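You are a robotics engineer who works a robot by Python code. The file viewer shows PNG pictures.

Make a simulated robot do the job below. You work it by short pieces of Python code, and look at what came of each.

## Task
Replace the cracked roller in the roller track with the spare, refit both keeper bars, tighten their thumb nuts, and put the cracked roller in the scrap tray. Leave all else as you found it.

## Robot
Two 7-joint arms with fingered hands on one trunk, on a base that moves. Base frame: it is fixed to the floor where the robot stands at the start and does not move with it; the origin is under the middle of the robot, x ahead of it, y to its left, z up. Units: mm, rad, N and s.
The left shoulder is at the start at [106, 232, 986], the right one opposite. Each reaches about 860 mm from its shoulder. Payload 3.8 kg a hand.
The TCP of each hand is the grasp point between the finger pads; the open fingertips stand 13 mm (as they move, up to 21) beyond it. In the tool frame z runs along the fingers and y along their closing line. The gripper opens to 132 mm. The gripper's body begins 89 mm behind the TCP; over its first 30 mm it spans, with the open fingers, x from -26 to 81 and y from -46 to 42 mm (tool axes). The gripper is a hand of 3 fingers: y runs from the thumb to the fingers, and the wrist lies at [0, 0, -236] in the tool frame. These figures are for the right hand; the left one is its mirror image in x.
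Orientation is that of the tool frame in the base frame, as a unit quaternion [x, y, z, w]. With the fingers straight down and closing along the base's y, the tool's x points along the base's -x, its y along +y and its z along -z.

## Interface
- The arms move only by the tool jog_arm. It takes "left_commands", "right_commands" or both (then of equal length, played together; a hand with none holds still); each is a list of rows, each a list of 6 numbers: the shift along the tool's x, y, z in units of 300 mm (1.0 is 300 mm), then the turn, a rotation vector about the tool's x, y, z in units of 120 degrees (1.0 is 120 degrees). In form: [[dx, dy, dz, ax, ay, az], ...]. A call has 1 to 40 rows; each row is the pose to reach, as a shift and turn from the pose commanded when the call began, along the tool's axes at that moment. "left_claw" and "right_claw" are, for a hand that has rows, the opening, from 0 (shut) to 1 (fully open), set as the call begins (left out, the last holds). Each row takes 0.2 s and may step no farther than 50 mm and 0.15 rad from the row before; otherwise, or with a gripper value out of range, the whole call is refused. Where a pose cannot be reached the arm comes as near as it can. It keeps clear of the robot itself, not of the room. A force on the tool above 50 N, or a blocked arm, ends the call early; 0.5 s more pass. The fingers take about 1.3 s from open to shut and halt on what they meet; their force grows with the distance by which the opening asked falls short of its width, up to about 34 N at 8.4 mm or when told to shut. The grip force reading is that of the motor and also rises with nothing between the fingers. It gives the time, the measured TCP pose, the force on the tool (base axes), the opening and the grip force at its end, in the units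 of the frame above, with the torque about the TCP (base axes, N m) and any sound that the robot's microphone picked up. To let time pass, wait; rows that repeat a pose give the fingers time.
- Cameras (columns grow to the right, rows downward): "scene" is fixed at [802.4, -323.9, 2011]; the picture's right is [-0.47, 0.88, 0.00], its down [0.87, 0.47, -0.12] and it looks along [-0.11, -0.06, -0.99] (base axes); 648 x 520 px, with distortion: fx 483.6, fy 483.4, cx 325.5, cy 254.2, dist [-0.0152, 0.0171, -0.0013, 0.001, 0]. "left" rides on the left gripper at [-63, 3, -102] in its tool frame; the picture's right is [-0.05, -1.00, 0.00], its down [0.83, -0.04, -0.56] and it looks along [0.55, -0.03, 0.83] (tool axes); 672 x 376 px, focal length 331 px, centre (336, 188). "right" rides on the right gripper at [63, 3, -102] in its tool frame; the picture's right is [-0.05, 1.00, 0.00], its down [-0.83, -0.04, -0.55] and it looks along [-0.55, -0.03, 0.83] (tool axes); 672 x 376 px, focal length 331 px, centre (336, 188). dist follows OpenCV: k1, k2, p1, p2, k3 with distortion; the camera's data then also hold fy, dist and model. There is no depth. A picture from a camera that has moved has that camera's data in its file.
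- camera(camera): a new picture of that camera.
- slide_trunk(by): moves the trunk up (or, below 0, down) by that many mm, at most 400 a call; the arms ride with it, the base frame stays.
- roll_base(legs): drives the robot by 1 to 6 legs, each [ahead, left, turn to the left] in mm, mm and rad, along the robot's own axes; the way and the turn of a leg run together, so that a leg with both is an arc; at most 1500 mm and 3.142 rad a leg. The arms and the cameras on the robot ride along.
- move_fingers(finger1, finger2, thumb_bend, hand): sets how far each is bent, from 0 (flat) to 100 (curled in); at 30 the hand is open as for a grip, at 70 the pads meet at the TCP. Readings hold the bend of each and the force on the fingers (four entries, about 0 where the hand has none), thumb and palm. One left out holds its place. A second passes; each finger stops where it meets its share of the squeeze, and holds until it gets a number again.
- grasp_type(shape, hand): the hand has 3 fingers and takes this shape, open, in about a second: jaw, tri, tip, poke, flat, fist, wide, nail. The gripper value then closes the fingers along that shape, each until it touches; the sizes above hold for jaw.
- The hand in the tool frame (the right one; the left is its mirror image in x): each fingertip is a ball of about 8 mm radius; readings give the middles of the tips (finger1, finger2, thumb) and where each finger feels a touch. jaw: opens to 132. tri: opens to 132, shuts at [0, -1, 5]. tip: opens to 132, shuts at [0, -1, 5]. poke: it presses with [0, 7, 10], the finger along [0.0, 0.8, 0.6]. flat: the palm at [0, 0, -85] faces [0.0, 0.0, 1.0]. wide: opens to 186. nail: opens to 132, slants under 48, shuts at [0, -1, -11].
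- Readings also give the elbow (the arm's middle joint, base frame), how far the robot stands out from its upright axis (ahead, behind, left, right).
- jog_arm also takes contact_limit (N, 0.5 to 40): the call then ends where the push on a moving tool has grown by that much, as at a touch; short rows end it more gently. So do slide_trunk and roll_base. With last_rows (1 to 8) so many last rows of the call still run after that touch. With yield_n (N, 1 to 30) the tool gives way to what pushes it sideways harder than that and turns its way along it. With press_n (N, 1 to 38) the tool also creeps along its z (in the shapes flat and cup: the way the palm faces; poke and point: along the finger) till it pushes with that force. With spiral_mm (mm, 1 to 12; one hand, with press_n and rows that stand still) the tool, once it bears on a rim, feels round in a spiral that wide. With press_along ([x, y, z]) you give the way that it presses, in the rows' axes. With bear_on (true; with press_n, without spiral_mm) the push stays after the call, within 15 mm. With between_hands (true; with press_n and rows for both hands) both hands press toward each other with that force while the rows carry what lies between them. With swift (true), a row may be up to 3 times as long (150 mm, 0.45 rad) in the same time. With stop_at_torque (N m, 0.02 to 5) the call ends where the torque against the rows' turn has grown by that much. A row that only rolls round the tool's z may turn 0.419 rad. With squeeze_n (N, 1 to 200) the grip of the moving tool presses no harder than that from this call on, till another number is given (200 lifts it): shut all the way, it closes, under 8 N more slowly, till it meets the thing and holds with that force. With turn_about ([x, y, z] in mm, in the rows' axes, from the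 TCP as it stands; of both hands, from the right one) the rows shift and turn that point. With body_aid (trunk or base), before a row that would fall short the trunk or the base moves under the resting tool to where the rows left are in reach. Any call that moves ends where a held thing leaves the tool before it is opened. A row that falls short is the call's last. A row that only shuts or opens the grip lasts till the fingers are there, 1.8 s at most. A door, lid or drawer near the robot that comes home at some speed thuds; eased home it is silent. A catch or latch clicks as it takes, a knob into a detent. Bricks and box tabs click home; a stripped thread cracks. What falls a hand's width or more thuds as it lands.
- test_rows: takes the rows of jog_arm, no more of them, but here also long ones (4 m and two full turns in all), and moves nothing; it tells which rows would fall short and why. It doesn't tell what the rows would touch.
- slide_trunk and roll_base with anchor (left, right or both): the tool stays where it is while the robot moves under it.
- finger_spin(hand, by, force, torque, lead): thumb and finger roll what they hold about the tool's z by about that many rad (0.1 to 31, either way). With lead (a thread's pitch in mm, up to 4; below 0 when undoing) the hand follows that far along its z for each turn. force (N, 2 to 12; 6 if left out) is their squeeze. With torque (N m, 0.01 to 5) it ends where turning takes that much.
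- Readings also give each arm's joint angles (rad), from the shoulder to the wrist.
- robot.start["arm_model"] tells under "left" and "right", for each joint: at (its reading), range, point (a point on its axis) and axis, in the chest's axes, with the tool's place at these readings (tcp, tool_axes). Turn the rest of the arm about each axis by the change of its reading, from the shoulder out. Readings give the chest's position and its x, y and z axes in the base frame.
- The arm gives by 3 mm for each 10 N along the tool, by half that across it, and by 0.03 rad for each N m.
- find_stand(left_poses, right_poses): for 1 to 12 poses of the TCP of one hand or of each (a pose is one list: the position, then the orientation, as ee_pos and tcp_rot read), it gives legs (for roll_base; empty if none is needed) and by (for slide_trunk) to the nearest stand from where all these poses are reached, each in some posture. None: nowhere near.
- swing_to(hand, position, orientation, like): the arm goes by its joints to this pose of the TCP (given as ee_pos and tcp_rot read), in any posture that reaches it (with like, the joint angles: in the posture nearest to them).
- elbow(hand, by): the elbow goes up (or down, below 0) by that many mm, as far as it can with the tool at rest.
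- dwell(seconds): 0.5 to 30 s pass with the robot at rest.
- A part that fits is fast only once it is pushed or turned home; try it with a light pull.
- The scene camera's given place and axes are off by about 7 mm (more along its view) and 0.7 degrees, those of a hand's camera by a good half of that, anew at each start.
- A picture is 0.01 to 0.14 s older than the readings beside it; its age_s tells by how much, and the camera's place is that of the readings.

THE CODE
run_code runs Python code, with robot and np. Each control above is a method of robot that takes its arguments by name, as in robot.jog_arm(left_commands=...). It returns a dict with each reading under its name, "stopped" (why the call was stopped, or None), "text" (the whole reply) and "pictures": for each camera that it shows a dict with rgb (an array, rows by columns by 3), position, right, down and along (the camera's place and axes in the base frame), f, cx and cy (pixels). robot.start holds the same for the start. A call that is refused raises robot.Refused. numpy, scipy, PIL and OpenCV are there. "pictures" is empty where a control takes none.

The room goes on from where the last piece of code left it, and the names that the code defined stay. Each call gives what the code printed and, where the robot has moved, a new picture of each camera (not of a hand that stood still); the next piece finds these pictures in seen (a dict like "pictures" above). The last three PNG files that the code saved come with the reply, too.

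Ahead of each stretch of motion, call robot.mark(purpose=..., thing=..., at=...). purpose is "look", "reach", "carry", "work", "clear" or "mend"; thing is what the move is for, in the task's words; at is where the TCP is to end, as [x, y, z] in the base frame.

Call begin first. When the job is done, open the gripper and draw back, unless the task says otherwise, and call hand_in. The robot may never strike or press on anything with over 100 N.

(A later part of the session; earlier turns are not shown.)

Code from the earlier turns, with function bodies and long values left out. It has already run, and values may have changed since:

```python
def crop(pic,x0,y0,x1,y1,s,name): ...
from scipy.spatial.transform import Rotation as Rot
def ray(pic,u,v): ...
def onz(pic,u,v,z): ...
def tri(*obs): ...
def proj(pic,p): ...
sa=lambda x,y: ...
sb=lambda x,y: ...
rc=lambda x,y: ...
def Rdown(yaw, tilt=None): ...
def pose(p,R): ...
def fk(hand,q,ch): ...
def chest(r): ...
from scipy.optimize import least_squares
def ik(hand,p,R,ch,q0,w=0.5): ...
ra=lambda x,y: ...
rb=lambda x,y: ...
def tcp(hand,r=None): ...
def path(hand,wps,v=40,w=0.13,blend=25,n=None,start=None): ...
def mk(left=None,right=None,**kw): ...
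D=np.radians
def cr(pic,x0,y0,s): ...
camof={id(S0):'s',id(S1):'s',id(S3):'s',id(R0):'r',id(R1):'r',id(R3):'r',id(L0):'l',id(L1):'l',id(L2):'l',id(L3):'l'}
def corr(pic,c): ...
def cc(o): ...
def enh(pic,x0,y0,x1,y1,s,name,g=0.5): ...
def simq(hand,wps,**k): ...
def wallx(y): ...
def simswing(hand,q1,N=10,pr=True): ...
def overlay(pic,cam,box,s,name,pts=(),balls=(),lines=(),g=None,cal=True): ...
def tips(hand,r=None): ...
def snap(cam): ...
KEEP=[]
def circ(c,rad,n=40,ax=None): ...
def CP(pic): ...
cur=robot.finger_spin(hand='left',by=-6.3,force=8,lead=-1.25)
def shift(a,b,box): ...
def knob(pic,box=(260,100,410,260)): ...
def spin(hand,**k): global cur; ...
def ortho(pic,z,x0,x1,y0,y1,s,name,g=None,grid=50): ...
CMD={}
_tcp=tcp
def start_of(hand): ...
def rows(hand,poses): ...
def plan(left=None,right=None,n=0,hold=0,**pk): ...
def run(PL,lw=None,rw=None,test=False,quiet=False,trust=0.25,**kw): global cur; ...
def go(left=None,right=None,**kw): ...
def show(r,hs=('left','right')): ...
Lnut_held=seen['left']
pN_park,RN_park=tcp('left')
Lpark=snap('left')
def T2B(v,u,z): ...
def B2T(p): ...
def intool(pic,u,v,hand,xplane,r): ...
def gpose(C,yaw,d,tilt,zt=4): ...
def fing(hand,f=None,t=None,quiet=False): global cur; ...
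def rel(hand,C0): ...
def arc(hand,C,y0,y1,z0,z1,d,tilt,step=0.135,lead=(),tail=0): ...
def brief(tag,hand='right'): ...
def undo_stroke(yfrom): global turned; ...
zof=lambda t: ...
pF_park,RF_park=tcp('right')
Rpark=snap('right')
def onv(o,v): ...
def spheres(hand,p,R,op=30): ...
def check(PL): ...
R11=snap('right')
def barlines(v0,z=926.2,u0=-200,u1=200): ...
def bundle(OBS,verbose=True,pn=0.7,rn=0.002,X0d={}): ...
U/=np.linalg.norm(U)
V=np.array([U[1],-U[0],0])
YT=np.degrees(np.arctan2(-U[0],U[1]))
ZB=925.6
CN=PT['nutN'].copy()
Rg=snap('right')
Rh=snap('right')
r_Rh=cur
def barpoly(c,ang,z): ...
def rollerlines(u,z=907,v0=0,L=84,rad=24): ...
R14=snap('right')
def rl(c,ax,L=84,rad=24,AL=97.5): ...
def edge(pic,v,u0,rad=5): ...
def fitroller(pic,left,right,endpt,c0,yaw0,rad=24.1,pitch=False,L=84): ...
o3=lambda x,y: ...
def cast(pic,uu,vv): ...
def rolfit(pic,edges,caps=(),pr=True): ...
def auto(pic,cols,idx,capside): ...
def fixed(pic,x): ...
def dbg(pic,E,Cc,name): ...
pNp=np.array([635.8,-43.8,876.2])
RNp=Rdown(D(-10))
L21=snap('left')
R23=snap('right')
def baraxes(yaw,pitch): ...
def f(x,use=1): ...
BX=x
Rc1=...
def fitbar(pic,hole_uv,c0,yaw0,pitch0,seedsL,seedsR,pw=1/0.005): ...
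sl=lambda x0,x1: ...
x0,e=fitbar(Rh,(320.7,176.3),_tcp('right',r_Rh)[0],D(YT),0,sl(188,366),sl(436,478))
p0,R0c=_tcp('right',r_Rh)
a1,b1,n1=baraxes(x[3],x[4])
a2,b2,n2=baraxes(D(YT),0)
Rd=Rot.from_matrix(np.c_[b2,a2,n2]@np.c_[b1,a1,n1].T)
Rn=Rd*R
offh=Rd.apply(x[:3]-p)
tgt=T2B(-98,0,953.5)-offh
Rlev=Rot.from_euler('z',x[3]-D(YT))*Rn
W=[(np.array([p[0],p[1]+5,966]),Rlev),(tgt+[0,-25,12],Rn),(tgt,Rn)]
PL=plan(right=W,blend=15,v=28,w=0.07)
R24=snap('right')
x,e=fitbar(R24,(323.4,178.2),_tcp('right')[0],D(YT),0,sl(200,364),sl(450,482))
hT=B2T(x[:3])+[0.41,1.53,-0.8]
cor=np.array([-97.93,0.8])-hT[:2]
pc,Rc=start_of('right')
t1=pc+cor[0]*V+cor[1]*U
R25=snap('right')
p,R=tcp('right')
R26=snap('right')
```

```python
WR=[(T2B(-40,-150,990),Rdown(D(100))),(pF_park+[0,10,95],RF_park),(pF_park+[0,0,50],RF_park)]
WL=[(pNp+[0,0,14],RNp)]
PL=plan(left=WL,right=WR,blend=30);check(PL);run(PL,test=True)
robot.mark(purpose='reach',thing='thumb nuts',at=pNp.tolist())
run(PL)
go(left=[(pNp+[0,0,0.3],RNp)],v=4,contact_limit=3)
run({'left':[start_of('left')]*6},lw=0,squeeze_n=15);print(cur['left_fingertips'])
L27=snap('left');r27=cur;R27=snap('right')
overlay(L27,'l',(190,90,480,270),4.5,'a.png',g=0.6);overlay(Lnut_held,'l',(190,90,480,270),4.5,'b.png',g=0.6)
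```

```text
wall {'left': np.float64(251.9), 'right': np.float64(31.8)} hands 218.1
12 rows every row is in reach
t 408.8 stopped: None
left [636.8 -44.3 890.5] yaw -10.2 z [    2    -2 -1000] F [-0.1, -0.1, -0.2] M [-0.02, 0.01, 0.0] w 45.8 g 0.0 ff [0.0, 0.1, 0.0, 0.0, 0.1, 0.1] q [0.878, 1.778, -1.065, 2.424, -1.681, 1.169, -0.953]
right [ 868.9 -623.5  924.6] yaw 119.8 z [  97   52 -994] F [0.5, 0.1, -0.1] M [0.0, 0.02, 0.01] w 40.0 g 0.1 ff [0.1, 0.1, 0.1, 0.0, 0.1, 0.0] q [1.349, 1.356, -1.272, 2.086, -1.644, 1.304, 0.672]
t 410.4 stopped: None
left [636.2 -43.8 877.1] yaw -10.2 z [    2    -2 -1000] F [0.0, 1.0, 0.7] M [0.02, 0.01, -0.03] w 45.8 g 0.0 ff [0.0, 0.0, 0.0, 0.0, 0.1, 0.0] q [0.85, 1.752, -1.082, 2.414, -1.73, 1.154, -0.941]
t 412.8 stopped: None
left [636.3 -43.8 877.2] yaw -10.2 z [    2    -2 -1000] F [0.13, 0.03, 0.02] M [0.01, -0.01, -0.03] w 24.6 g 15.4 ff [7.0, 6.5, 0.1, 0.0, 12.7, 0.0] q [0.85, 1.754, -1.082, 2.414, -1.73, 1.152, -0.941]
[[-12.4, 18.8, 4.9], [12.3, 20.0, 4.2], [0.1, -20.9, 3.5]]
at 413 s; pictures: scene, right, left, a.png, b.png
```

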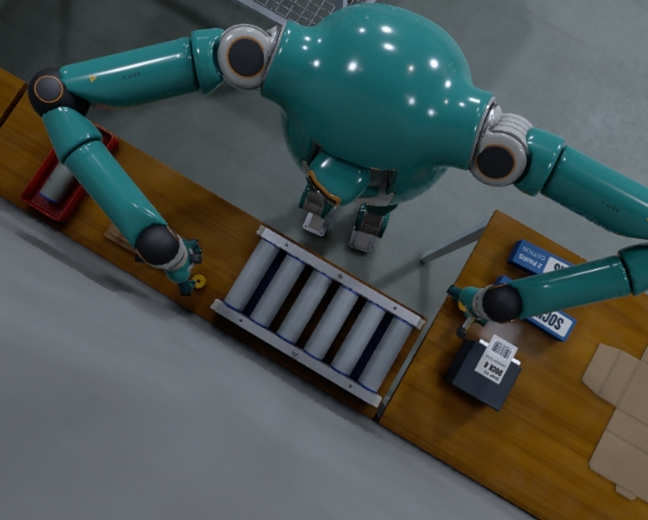

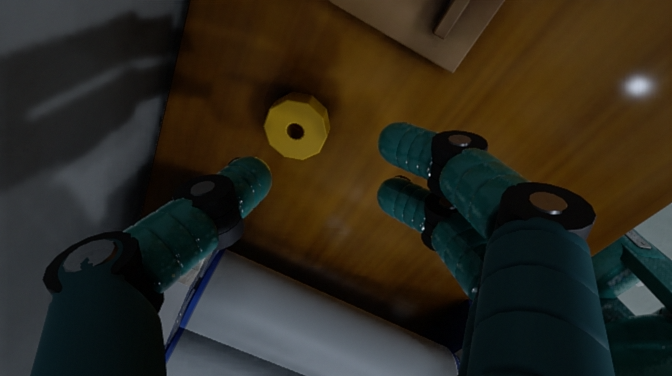

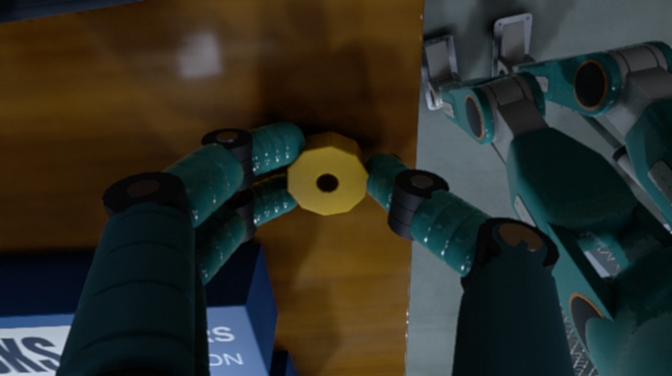

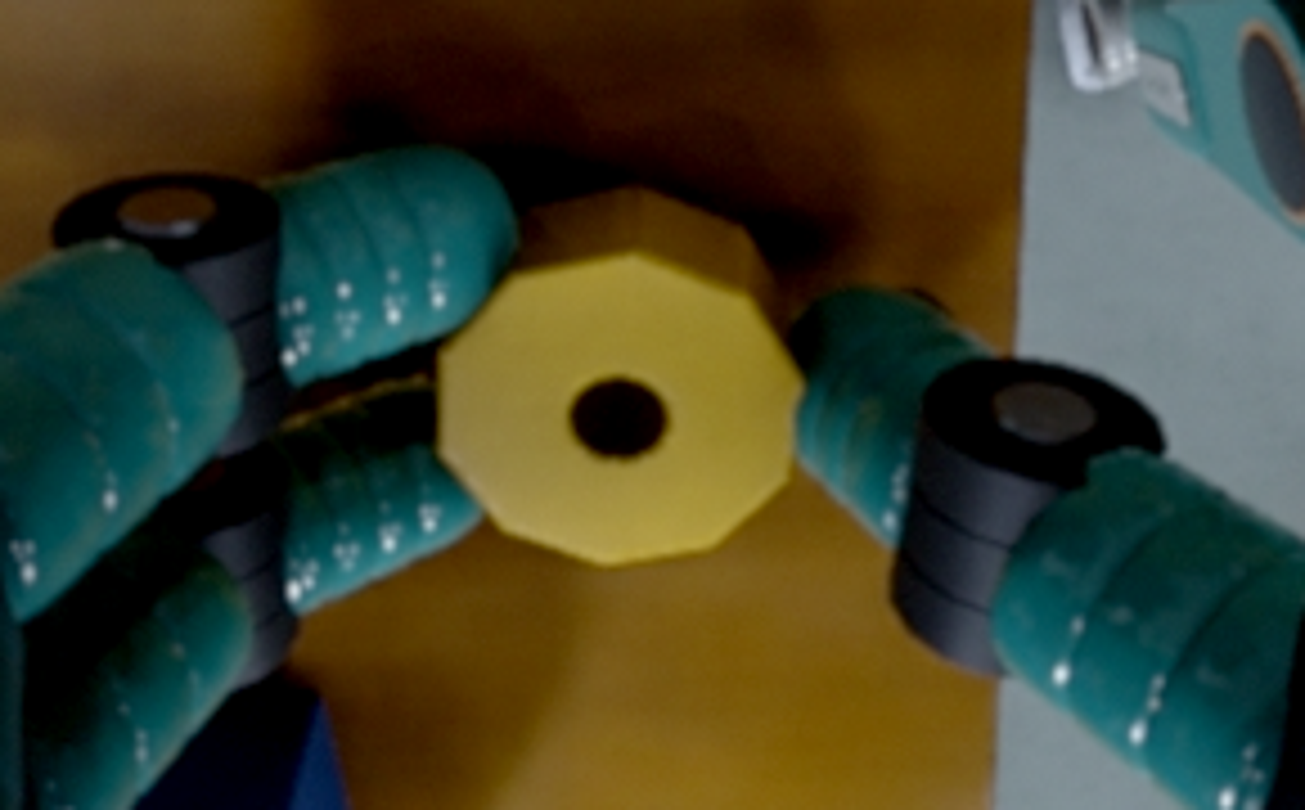

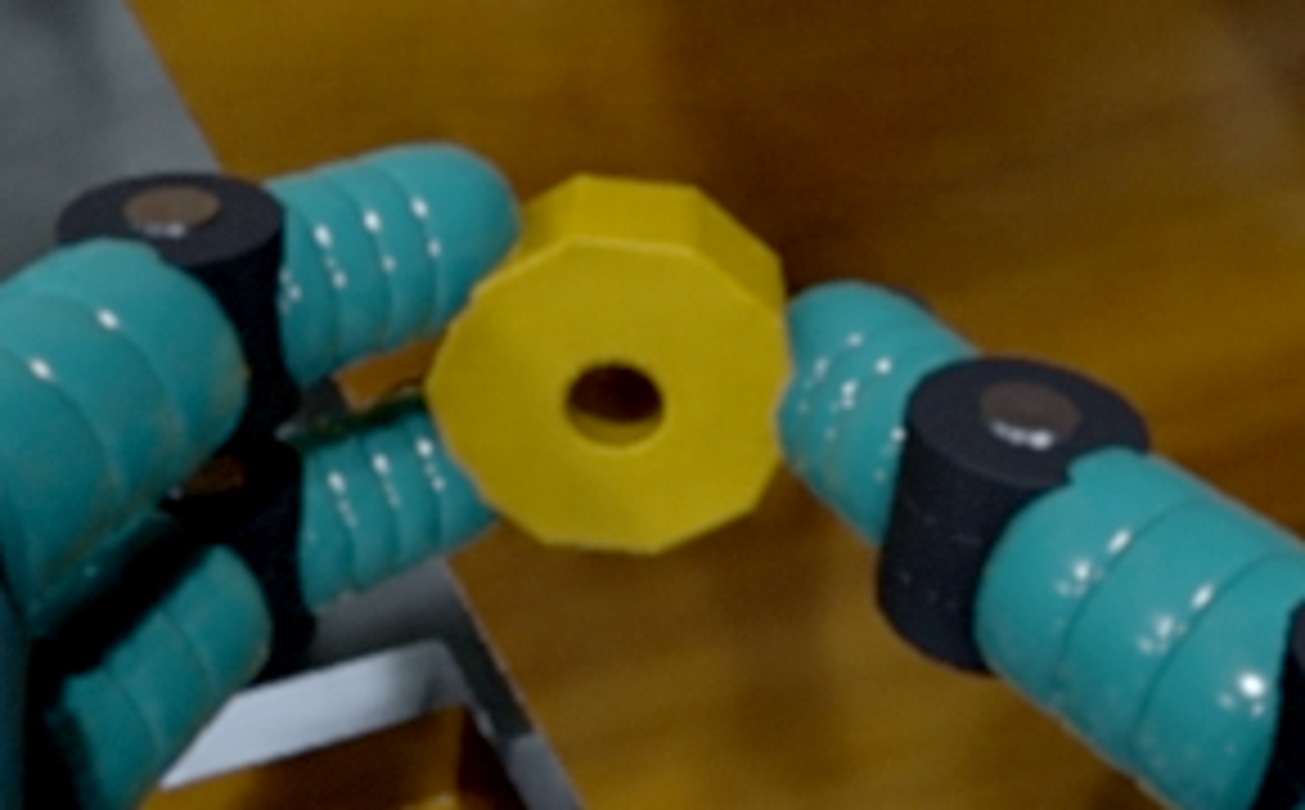

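```python
p,R=_tcp('left');nb=onz(CP(L27),*cr(L27,190,90,4.5)(619,419)[1:],878.6);offN=R.inv().apply(nb-p);print('nut top in tool',offN)
RN2=Rdown(D(145));tg=T2B(-98,0,0)-RN2.apply(offN);tg[2]=966
W=[(pNp+[0,-3,70],RNp),([665,-140,985],Rdown(D(50))),(tg+[0,12,18],RN2),(tg,RN2)]
PL=plan(left=W,blend=25);check(PL);run(PL,test=True)
robot.mark(purpose='carry',thing='near thumb nut',at=[tg[0],tg[1],947])
run(PL)
L28=snap('left');r28=cur
overlay(L28,'l',(190,60,480,240),4.5,'a.png',g=0.6,lines=[circ(T2B(-98,0,937.7),3.4),circ(T2B(-98,0,ZB),4.9)])
```

```text
nut top in tool [ 1.49  2.82 -1.41]
wall {'left': np.float64(199.8), 'right': np.float64(32.6)} hands 256.7
26 rows every row is in reach
t 418.4 stopped: None
left [ 723.6 -325.5  966.5] yaw 145.1 z [   -1     4 -1000] F [-1.2, -1.0, 0.9] M [0.02, -0.01, 0.05] w 23.7 g 14.3 ff [6.8, 7.5, 0.0, 0.0, 13.0, 0.0] q [1.513, 0.77, -1.159, 2.194, -1.569, 1.642, 2.546]
at 418 s; pictures: scene, left, a.png
```

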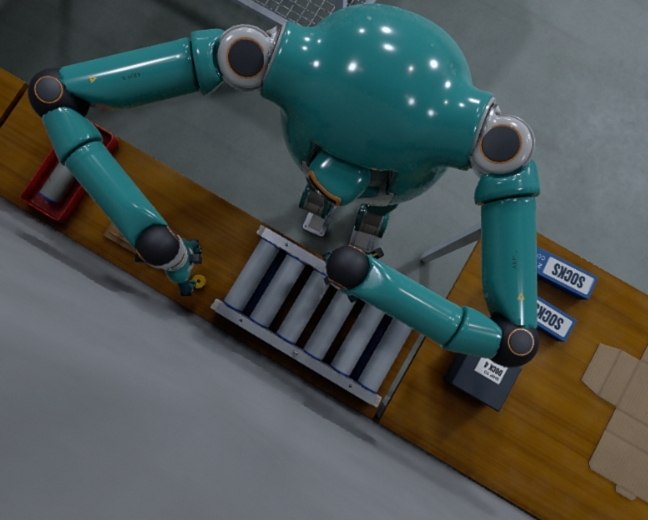

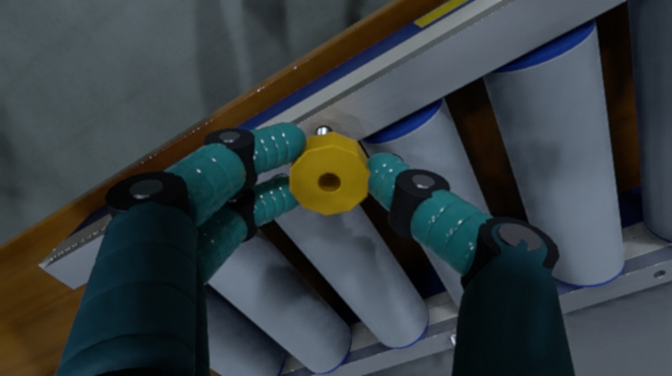

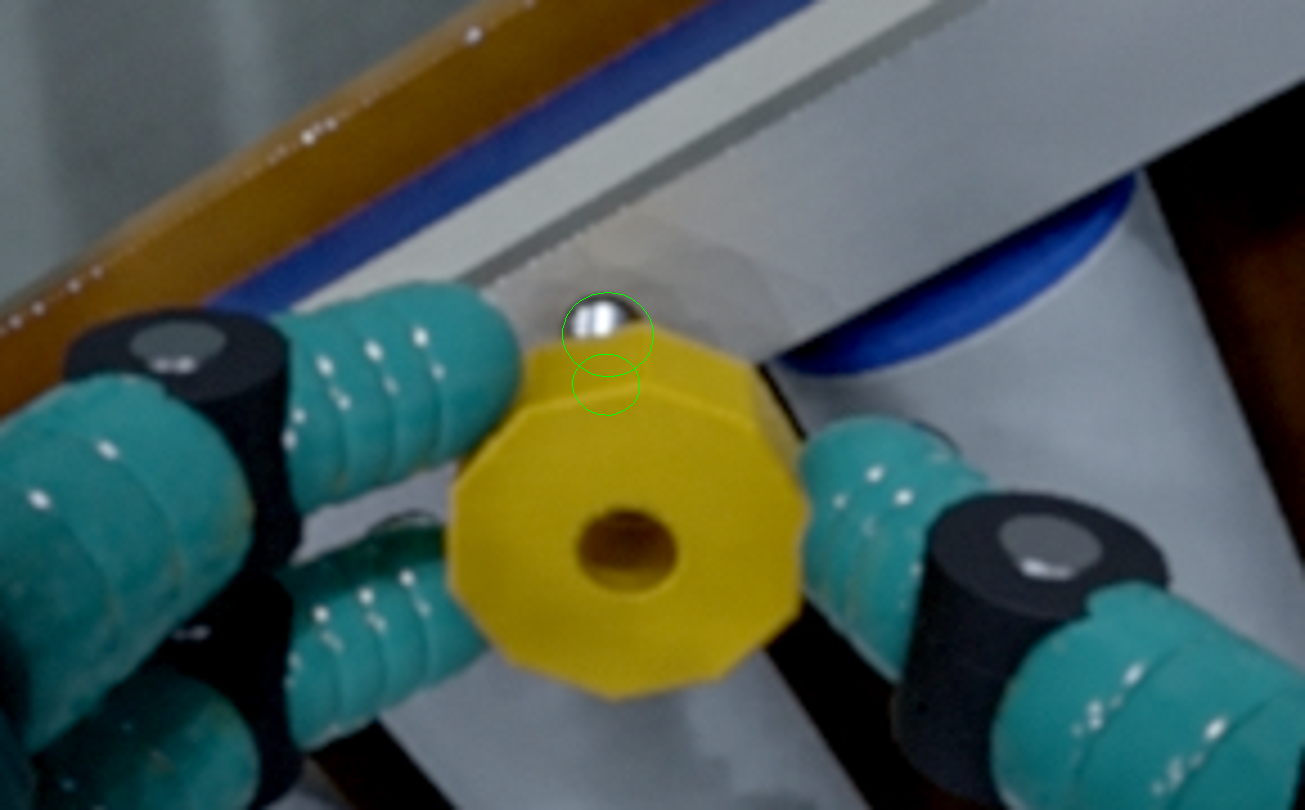

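```python
l28=cr(L28,190,60,4.5);p,R=_tcp('left');q=CP(L28)
nt=onz(q,*l28(628,550)[1:],p[2]+1.2);hs=onz(q,*l28(602,337)[1:],ZB);print(B2T(nt),B2T(hs))
cor=hs-nt;cor[2]=0;print(cor)
pc,Rc=start_of('left');t1=pc+cor
go(left=[(t1+[0,0,-4],Rc),(np.array([t1[0],t1[1],942]),Rc)],v=3,blend=1,contact_limit=4)
L29=snap('left');r29=cur
overlay(L29,'l',(190,60,480,240),4.5,'a.png',g=0.6,lines=[circ(T2B(-98,0,948.3),16)])
```

```text
[-96.24   1.67 967.7 ] [-98.15  -0.68 925.6 ]
[-1.98 -2.3   0.  ]
t 421.0 stopped: stopped in row 11 (left hand): the force on the tool changed by as much as was asked; the commanded pose now lies on the row's line, as far along as the tool got
left [ 720.9 -326.8  946.6] yaw 145.1 z [   -1     3 -1000] F [0.0, -0.4, 2.3] M [0.01, -0.01, 0.01] w 23.8 g 14.8 ff [6.8, 8.3, 0.1, 0.1, 13.7, 0.0] q [1.482, 0.757, -1.189, 2.201, -1.62, 1.623, 2.552]
at 421 s; pictures: scene, left, a.png
```

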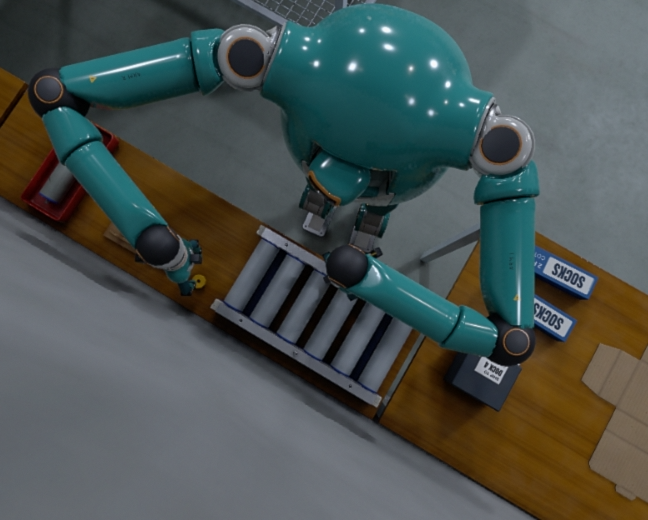

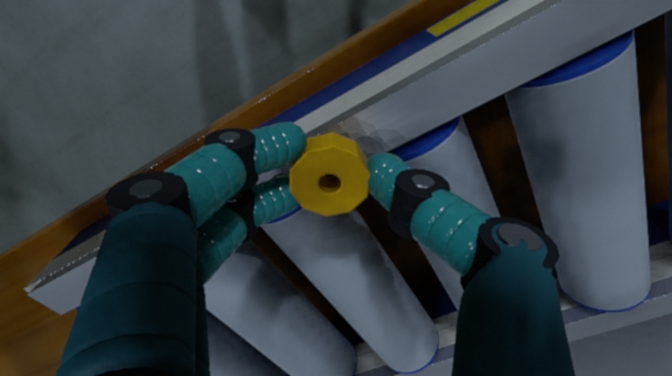

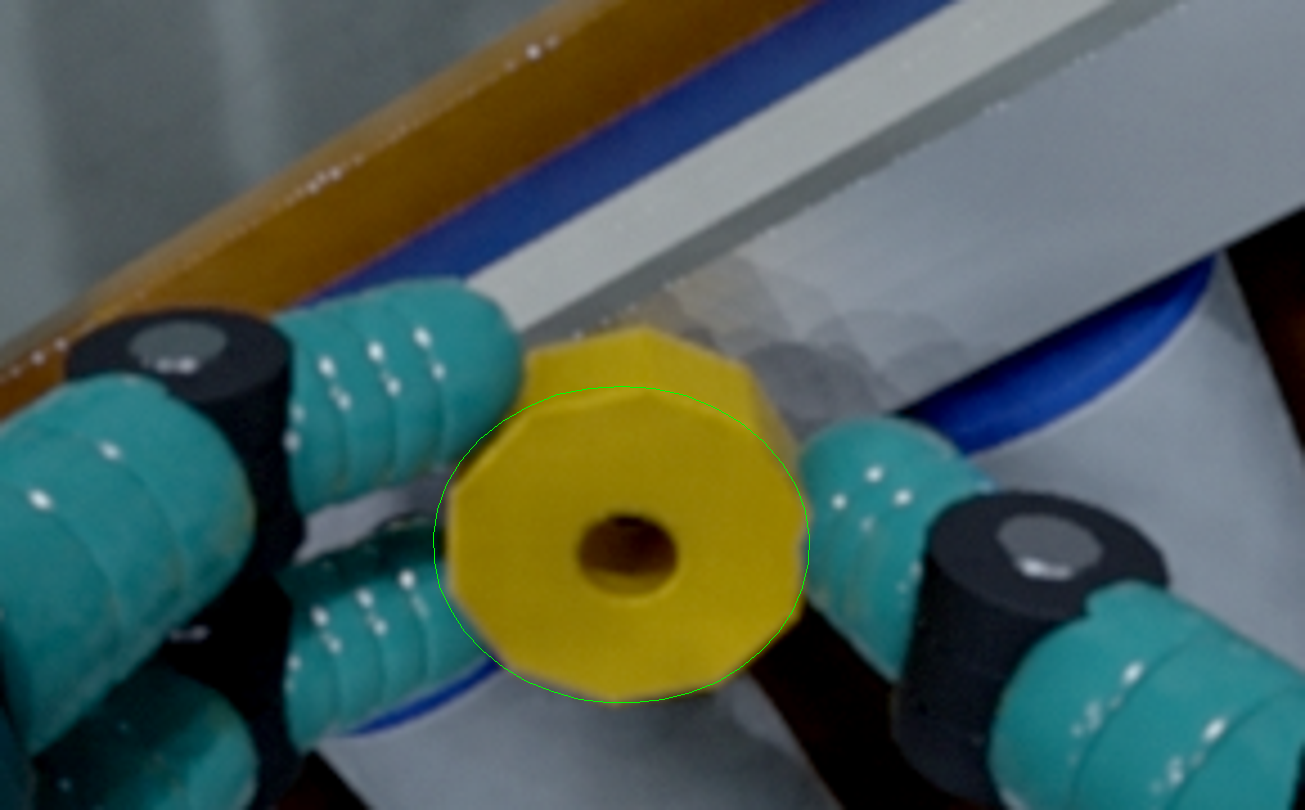

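```python
robot.mark(purpose='work',thing='near thumb nut',at=[721,-327.5,942])
def spin(hand,**k):
    global cur
    cur=robot.finger_spin(hand=hand,**k);CMD.pop(hand,None);show(cur,[hand]);return cur
spin('left',by=15,force=10,lead=1.25,torque=0.3)
L30=snap('left');r30=cur
overlay(L30,'l',(190,60,480,240),4.5,'a.png',g=0.6,lines=[circ(T2B(-98,0,945.3),16)],pts=[T2B(-98,0,z) for z in (943.2,948.3)])
```

```text
t 469.6 stopped: None
left [ 721.4 -327.8  944.7] yaw 5.4 z [    2     4 -1000] F [-0.19, -0.02, 0.06] M [-0.01, -0.01, 0.02] w 34.4 g 0.0 ff [0.1, 0.0, 0.0, 0.0, 0.0, 0.0] q [1.403, 0.716, -1.114, 2.196, -1.665, 1.709, 0.112]
  > fingers rolled: 14.992
  > strokes: 6
at 470 s; pictures: scene, left, a.png
```

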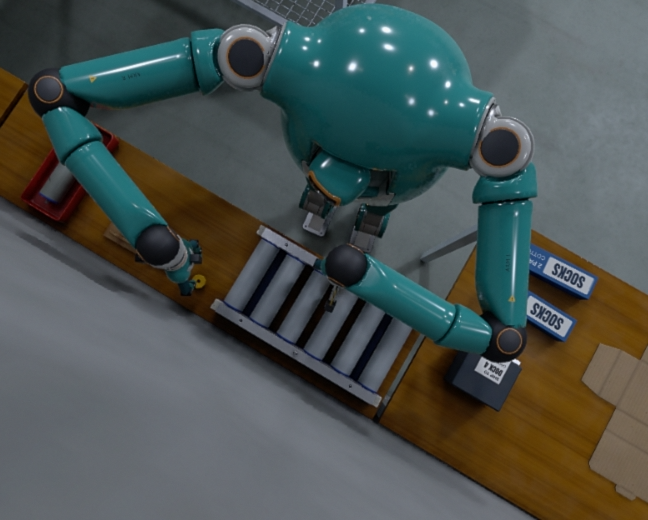

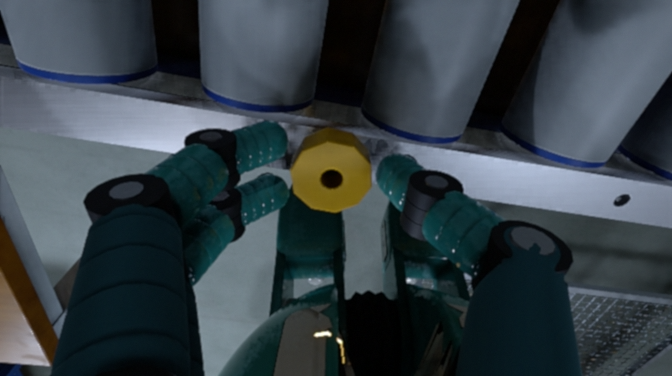

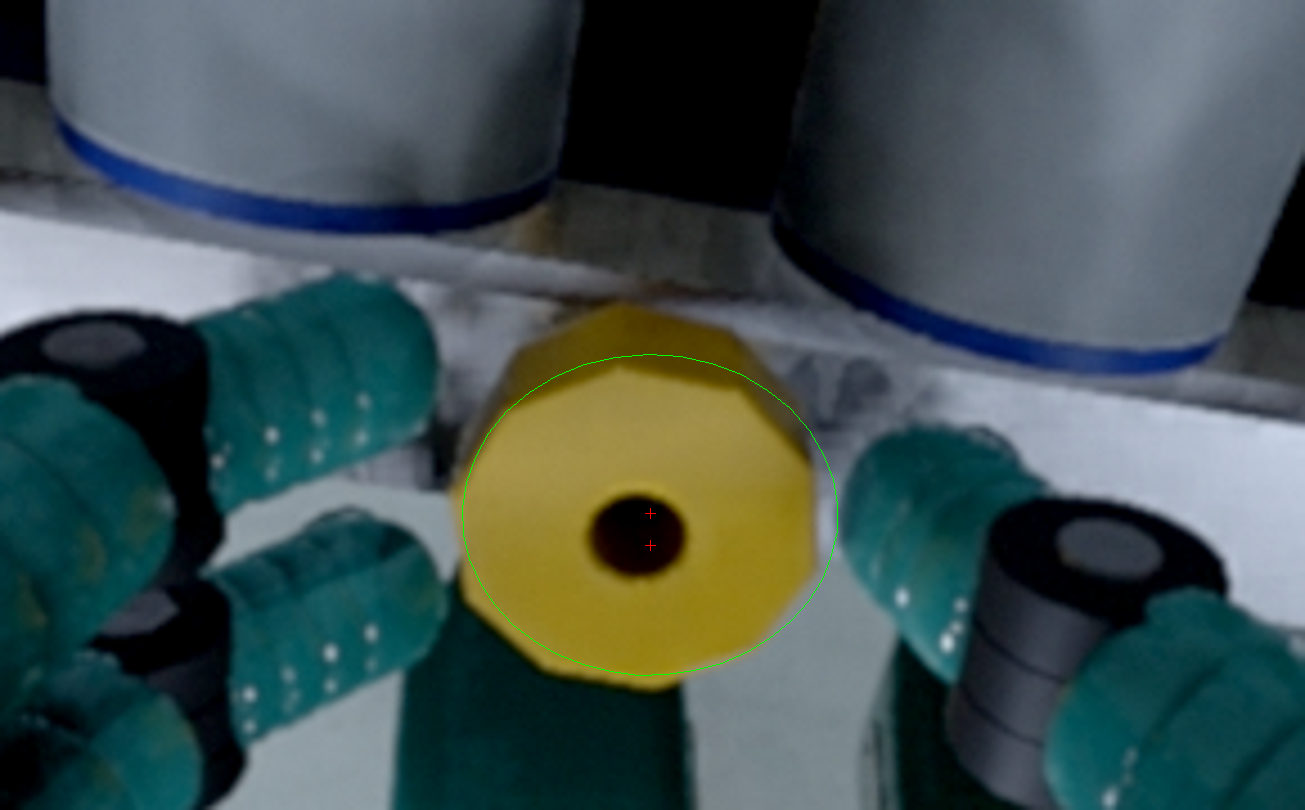

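```python
spin('left',by=15,force=12,lead=1.25,torque=0.4)
L31=snap('left');r31=cur
overlay(L31,'l',(190,60,480,240),4.5,'a.png',g=0.6,lines=[circ(T2B(-98,0,943.2),16)],pts=[T2B(-98,0,z) for z in (943.2,948.3)])
```

```text
t 540.4 stopped: None
left [ 730.5 -312.9  942.4] yaw -130.7 z [   23     6 -1000] F [3.34, -0.23, -0.81] M [-0.01, 0.03, 0.0] w 34.2 g 0.0 ff [0.1, 0.0, 0.0, 0.0, 0.0, 0.0] q [1.424, 0.784, -1.141, 2.204, -1.669, 1.662, -2.307]
  > fingers rolled: 13.875
  > strokes: 8
at 540 s; pictures: scene, left, a.png
```

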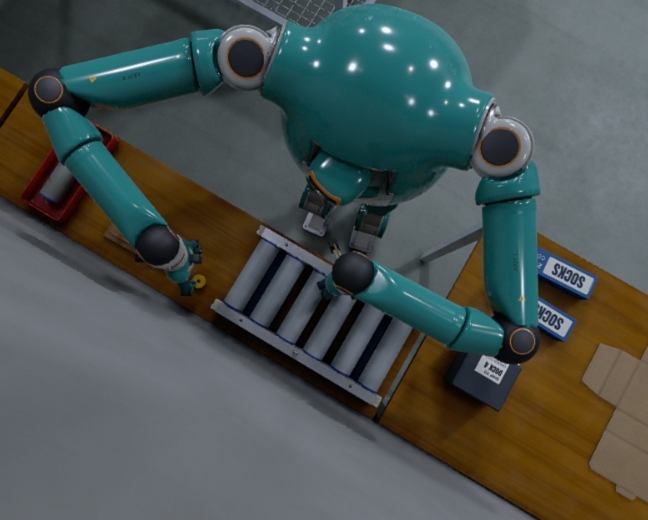

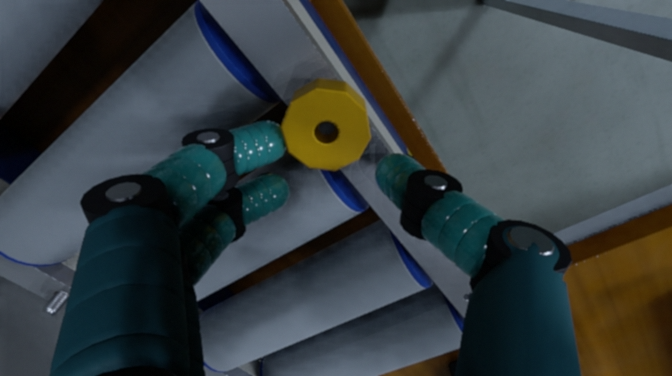

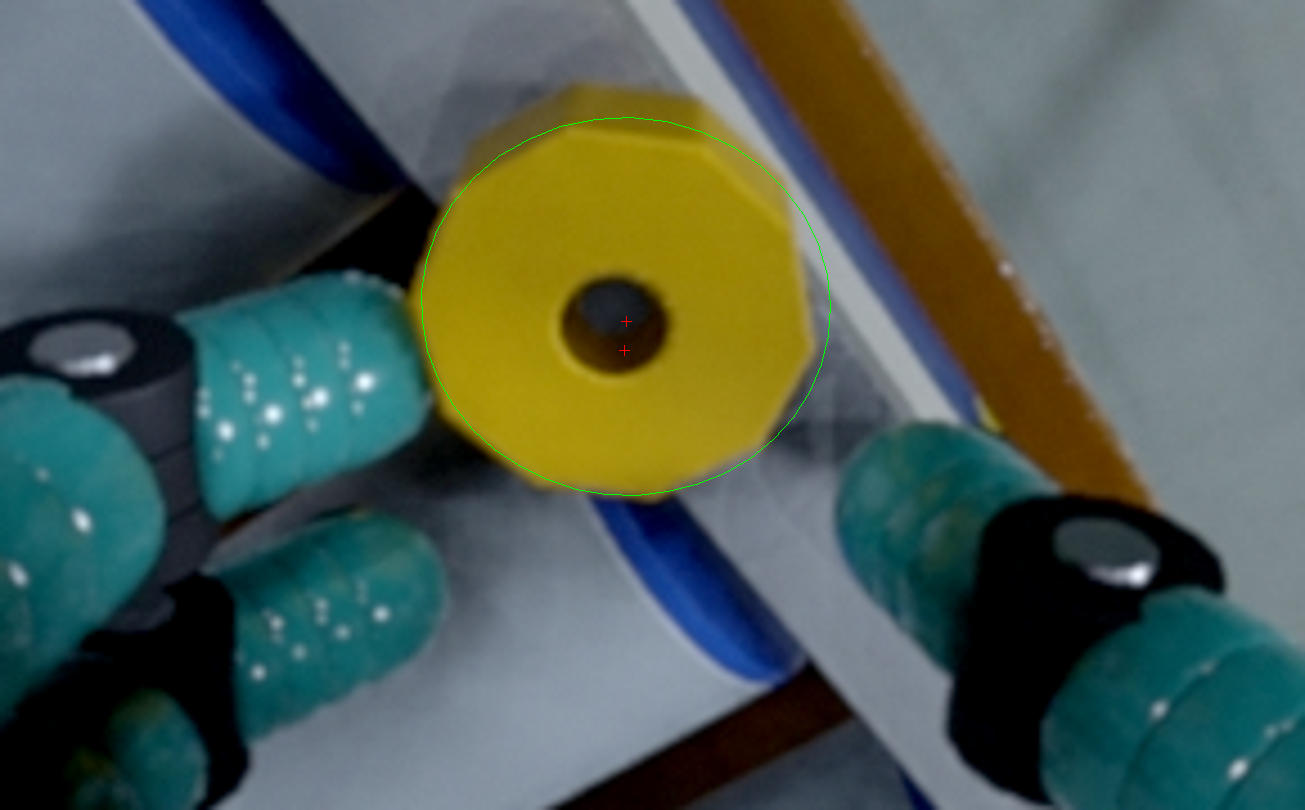

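```python
print(cur['left_ft_force'],cur['left_moment'])
p,R=tcp('left')
robot.mark(purpose='mend',thing='near thumb nut',at=[721.3,-327.5,943])
cN=np.array([721.3,-327.4,0])
W=[(p+[0,0,6],R),(cN+[0,0,958],Rdown(D(-100))),(cN+[0,0,958],Rdown(D(10))),(cN+[0,0,943],Rdown(D(20)))]
W=[(p+[0,0,8],R),(cN+[0,0,958],Rdown(D(-105))),(cN+[0,0,943],Rdown(D(-70)))]
PL=plan(left=W,v=10,blend=5);check(PL);run(PL,test=True)
run(PL,lw=44);print(rel('left',CN))
L32=snap('left');r32=cur
overlay(L32,'l',(190,60,480,240),4.5,'a.png',g=0.6,lines=[circ(T2B(-98,0,943.2),16)],balls=[(t,7.5) for t in tips('left')])
```

```text
[0.6, -0.1, 0.0] [-0.01, 0.03, 0.0]
wall {'left': np.float64(176.7), 'right': np.float64(32.7)} hands 211.9
11 rows every row is in reach
t 542.9 stopped: None
left [ 721.8 -325.6  944.8] yaw -70.0 z [   -2     1 -1000] F [0.0, -0.3, -0.1] M [-0.01, 0.01, 0.0] w 43.9 g 0.1 ff [0.0, 0.0, 0.0, 0.0, 0.0, 0.0] q [1.414, 0.73, -1.122, 2.197, -1.658, 1.693, -1.211]
[[ 32.44   1.68 939.85]
 [ 24.97  24.32 939.68]
 [-28.87  -9.73 940.74]]
at 543 s; pictures: scene, left, a.png
```

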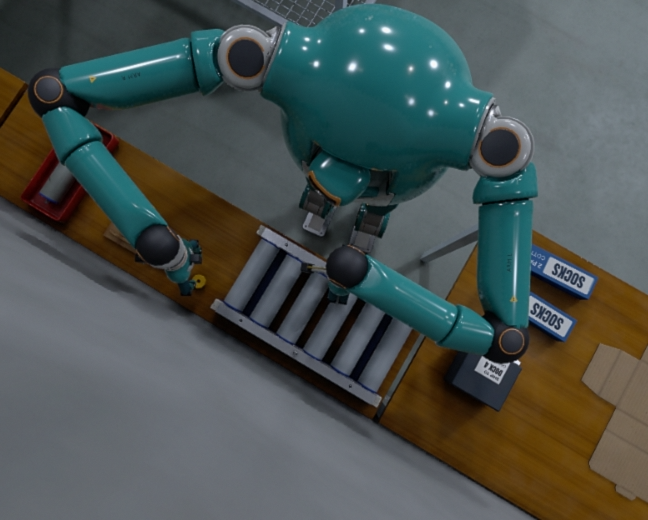

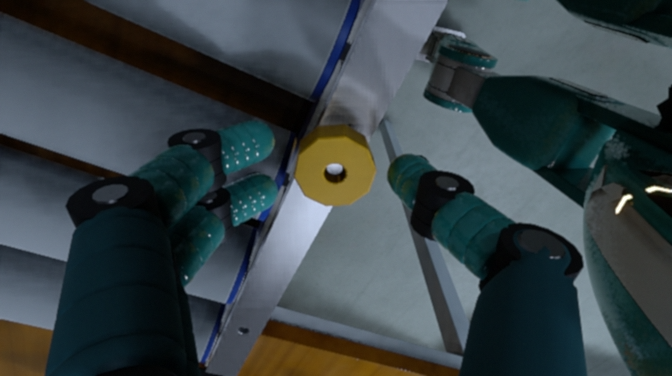

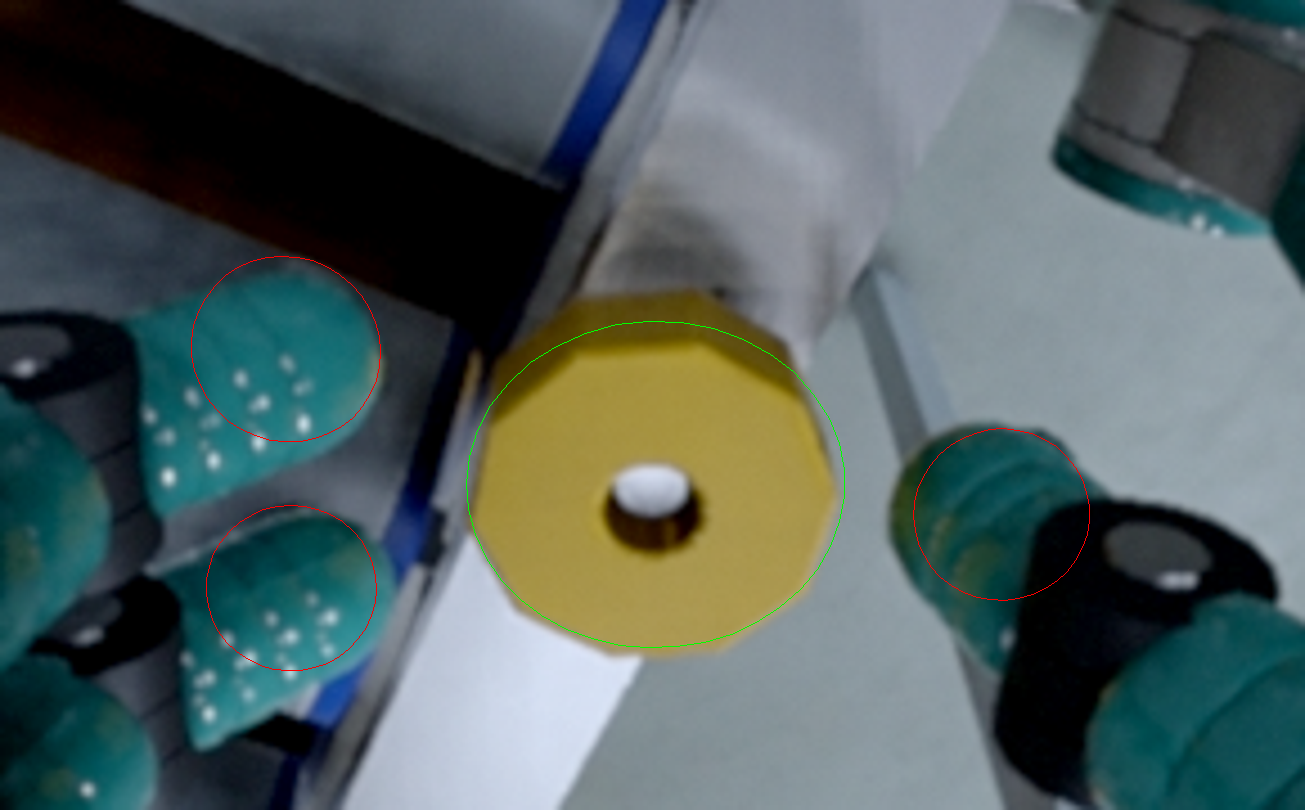

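```python
print(tcp('left')[0], tcp('right')[0])
print(start_of('left'))
from PIL import Image
pl=snap('left'); ps=snap('scene'); pr=snap('right')
Image.fromarray(pl['rgb']).save('l.png'); Image.fromarray(ps['rgb']).save('s.png'); Image.fromarray(pr['rgb']).save('r.png')
```

```text
[ 721.8 -325.6  944.8] [ 868.8 -623.4  924.8]
(array([ 721.42, -326.95,  943.45]), Rotation.from_matrix(array([[-0.34,  0.94, -0.  ],
                            [ 0.94,  0.34,  0.  ],
                            [ 0.  , -0.  , -1.  ]])))
at 543 s; pictures: l.png, s.png, r.png
```

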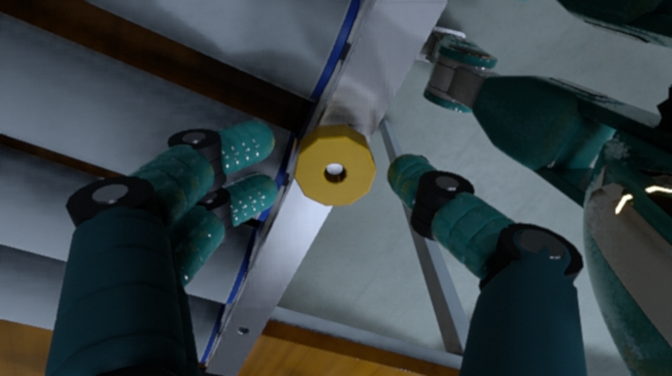

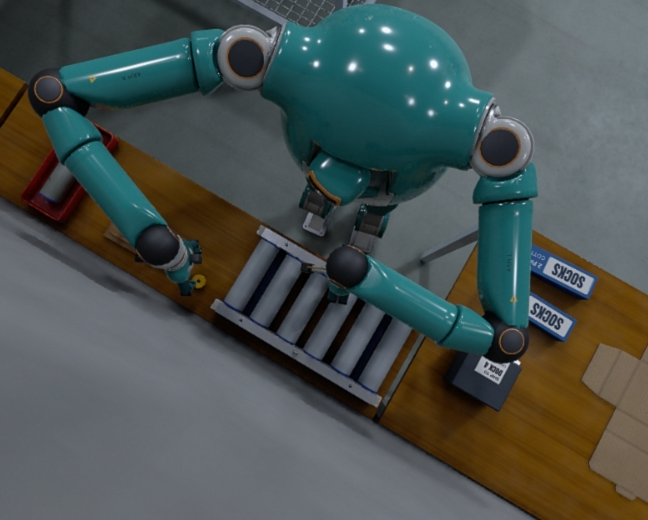

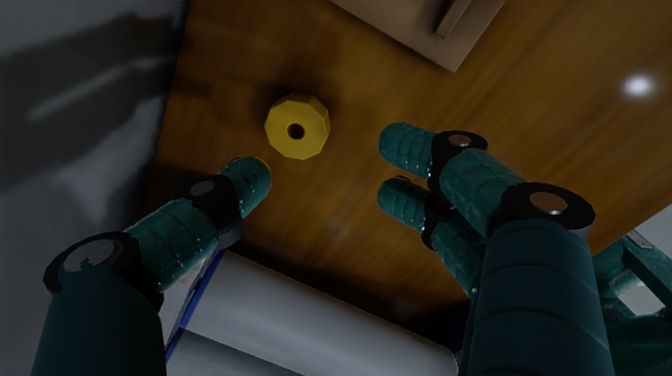

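```python
q=CP(pl)
print(onz(q,335.5,166,943.2), onz(q,334.5,172,943.2))
print(tips('left'), cur['left_opening'] if 'left_opening' in cur else cur.keys())
```

```text
[ 721.82 -329.2   943.2 ] [ 721.12 -326.61  943.2 ]
[array([ 753.71, -326.77,  939.85]), array([ 746.91, -303.92,  939.68]), array([ 692.09, -336.38,  940.74])] dict_keys(['stopped', 'text', 'clock', 'left_ee_pos', 'left_tcp_rot', 'left_ft_force', 'left_moment', 'left_width', 'left_gripper_force', 'left_shape', 'left_bend', 'left_finger forces', 'left_fingertips', 'left_joint angles', 'left_elbow', 'right_ee_pos', 'right_tcp_rot', 'right_ft_force', 'right_moment', 'right_width', 'right_gripper_force', 'right_shape', 'right_bend', 'right_finger forces', 'right_fingertips', 'right_joint angles', 'right_elbow', "left joints allow a turn about the tool's z of", 'trunk travel left (down, up)', 'robot x, y, heading', 'stands out', 'chest position', 'chest axes', 'pictures'])
at 543 s; pictures: none, as the robot has not moved
```

```python
robot.mark(purpose="work",thing="near thumb nut",at=[721.3,-327.5,943])
go(left=[([721.2,-328.2,942.6],Rdown(D(-70)))],n=2,hold=1,lw=0,squeeze_n=30)
print(np.round(tips('left'),1))
```

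```text
t 544.7 stopped: None
left [ 720.7 -327.6  942.7] yaw -70.0 z [    0     3 -1000] F [-0.3, -0.3, -0.4] M [0.03, -0.03, 0.08] w 24.5 g 30.3 ff [13.6, 13.9, 0.0, 0.1, 26.5, 0.0] q [1.414, 0.726, -1.126, 2.197, -1.662, 1.693, -1.208]
[[ 741.2 -333.2  938.4]
 [ 731.  -310.9  937.7]
 [ 699.8 -335.6  939.6]]
at 545 s; pictures: scene, left
```

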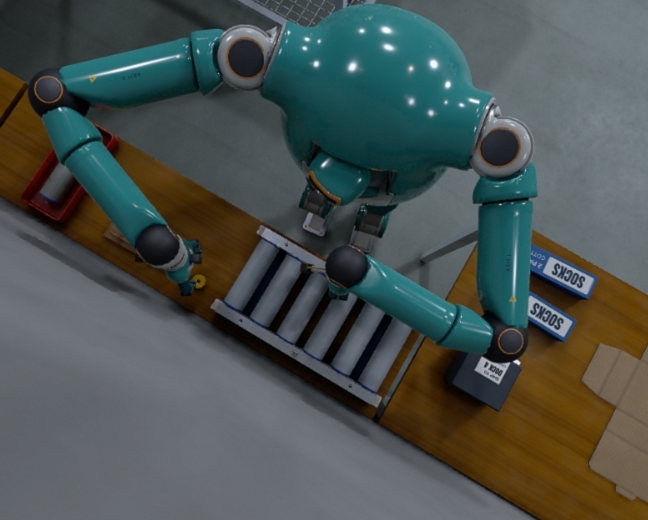

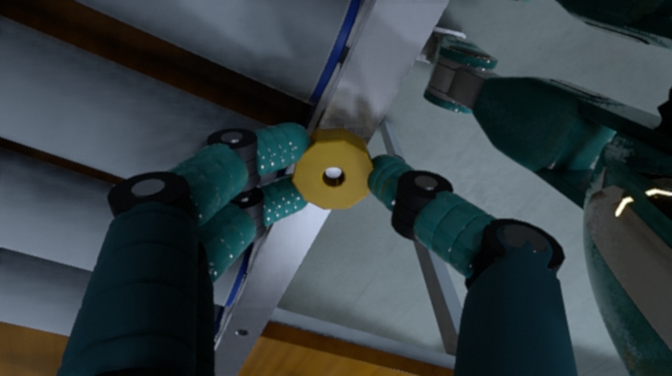

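```python
p0,R0=start_of('left')
before=seen['left']
ps_=[(p0,Rdown(D(-70-1.6*(i+1)))) for i in range(25)]
run({'left':ps_},stop_at_torque=0.45)
print(np.round(tips('left'),1))
```

```text
t 552.1 stopped: None
left [ 721.9 -324.5  942.4] yaw -109.0 z [    7     7 -1000] F [4.4, 7.2, 0.3] M [-0.05, -0.09, 0.47] w 23.2 g 30.2 ff [19.1, 14.8, 0.0, 0.0, 24.9, 0.0] q [1.431, 0.74, -1.145, 2.199, -1.658, 1.677, -1.892]
[[ 735.6 -341.9  937.1]
 [ 736.2 -316.3  938.3]
 [ 701.8 -317.9  939.6]]
at 552 s; pictures: scene, left
```

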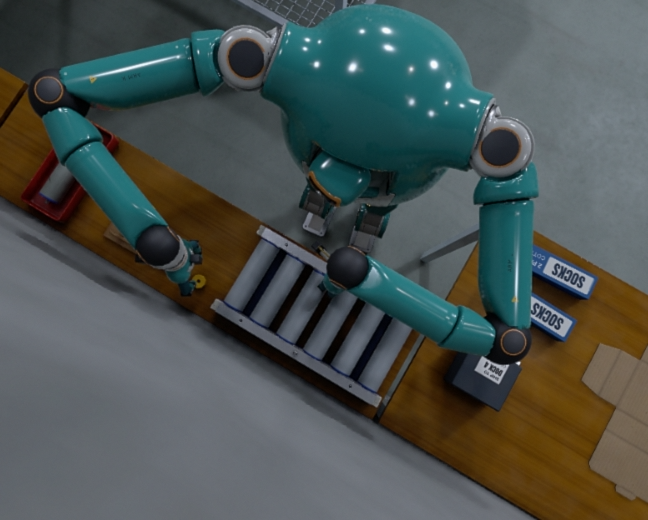

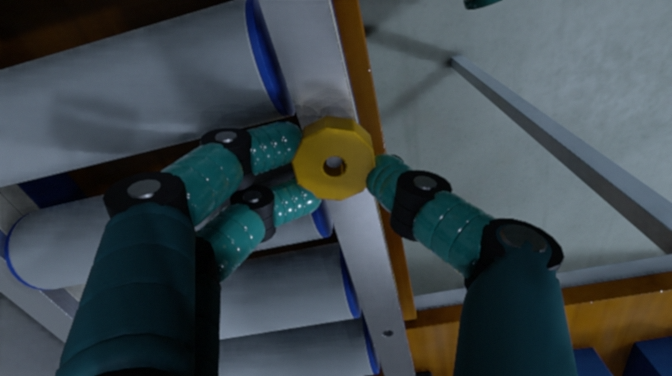

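```python
import cv2
after=seen['left']
camof[id(after)]='l';camof[id(before)]='l';KEEP+= [after,before]
def ortho(pic,c,z,half=24,s=10):
    q=CP(pic)
    n=int(2*half*s)
    xs=(np.arange(n)-n/2)/s
    # image: right = -y(base), up = +x(base)
    Y,X=np.meshgrid(-xs,-xs)
    P=np.stack([c[0]+X,c[1]+Y,np.full_like(X,z)],-1).reshape(-1,3)
    d=P-np.array(q['position'])
    zc=d@np.array(q['along']);u=q['cx']+q['f']*(d@np.array(q['right']))/zc;v=q['cy']+q['f']*(d@np.array(q['down']))/zc
    return cv2.remap(pic['rgb'],u.reshape(n,n).astype(np.float32),v.reshape(n,n).astype(np.float32),cv2.INTER_CUBIC)
im=np.hstack([ortho(p,CN,943.2) for p in (pl,before,after)])
Image.fromarray((np.clip((im/255.)**0.7,0,1)*255).astype(np.uint8)).save('o.png')
```

```text
at 552 s; pictures: o.png
```

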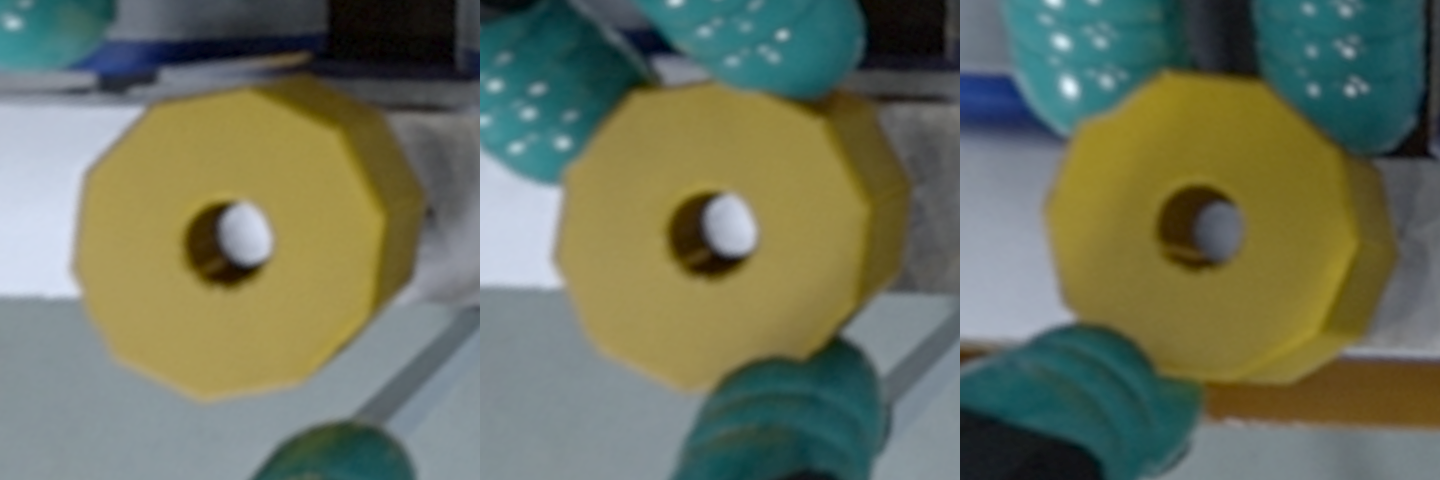

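```python
Rr=seen.get('right') or pr
q=CP(pr); print('nut top on bench',onz(q,296,130,878.5))
print('grip centre at park',pF_park+RF_park.apply([0,-19,4]))
PL=plan(left=[(tcp('left')[0]+[0,0,55],None),([660,-190,1035],Rdown(D(-70)))],right=[(pF_park,RF_park)],v=30)
check(PL); run(PL,test=True)
overlay(pr,'r',(200,60,440,260),4,'ov.png',lines=[circ(np.r_[(pF_park+RF_park.apply([0,-19,4]))[:2],878.5],15)],balls=[(t,8) for t in tips('right')])
```

```text
nut top on bench [ 886.1  -611.78  878.5 ]
grip centre at park [ 886.45 -611.77  871.41]
wall {'left': np.float64(179.5), 'right': np.float64(31.8)} hands 230.9
10 rows every row is in reach
at 552 s; pictures: scene, ov.png
```

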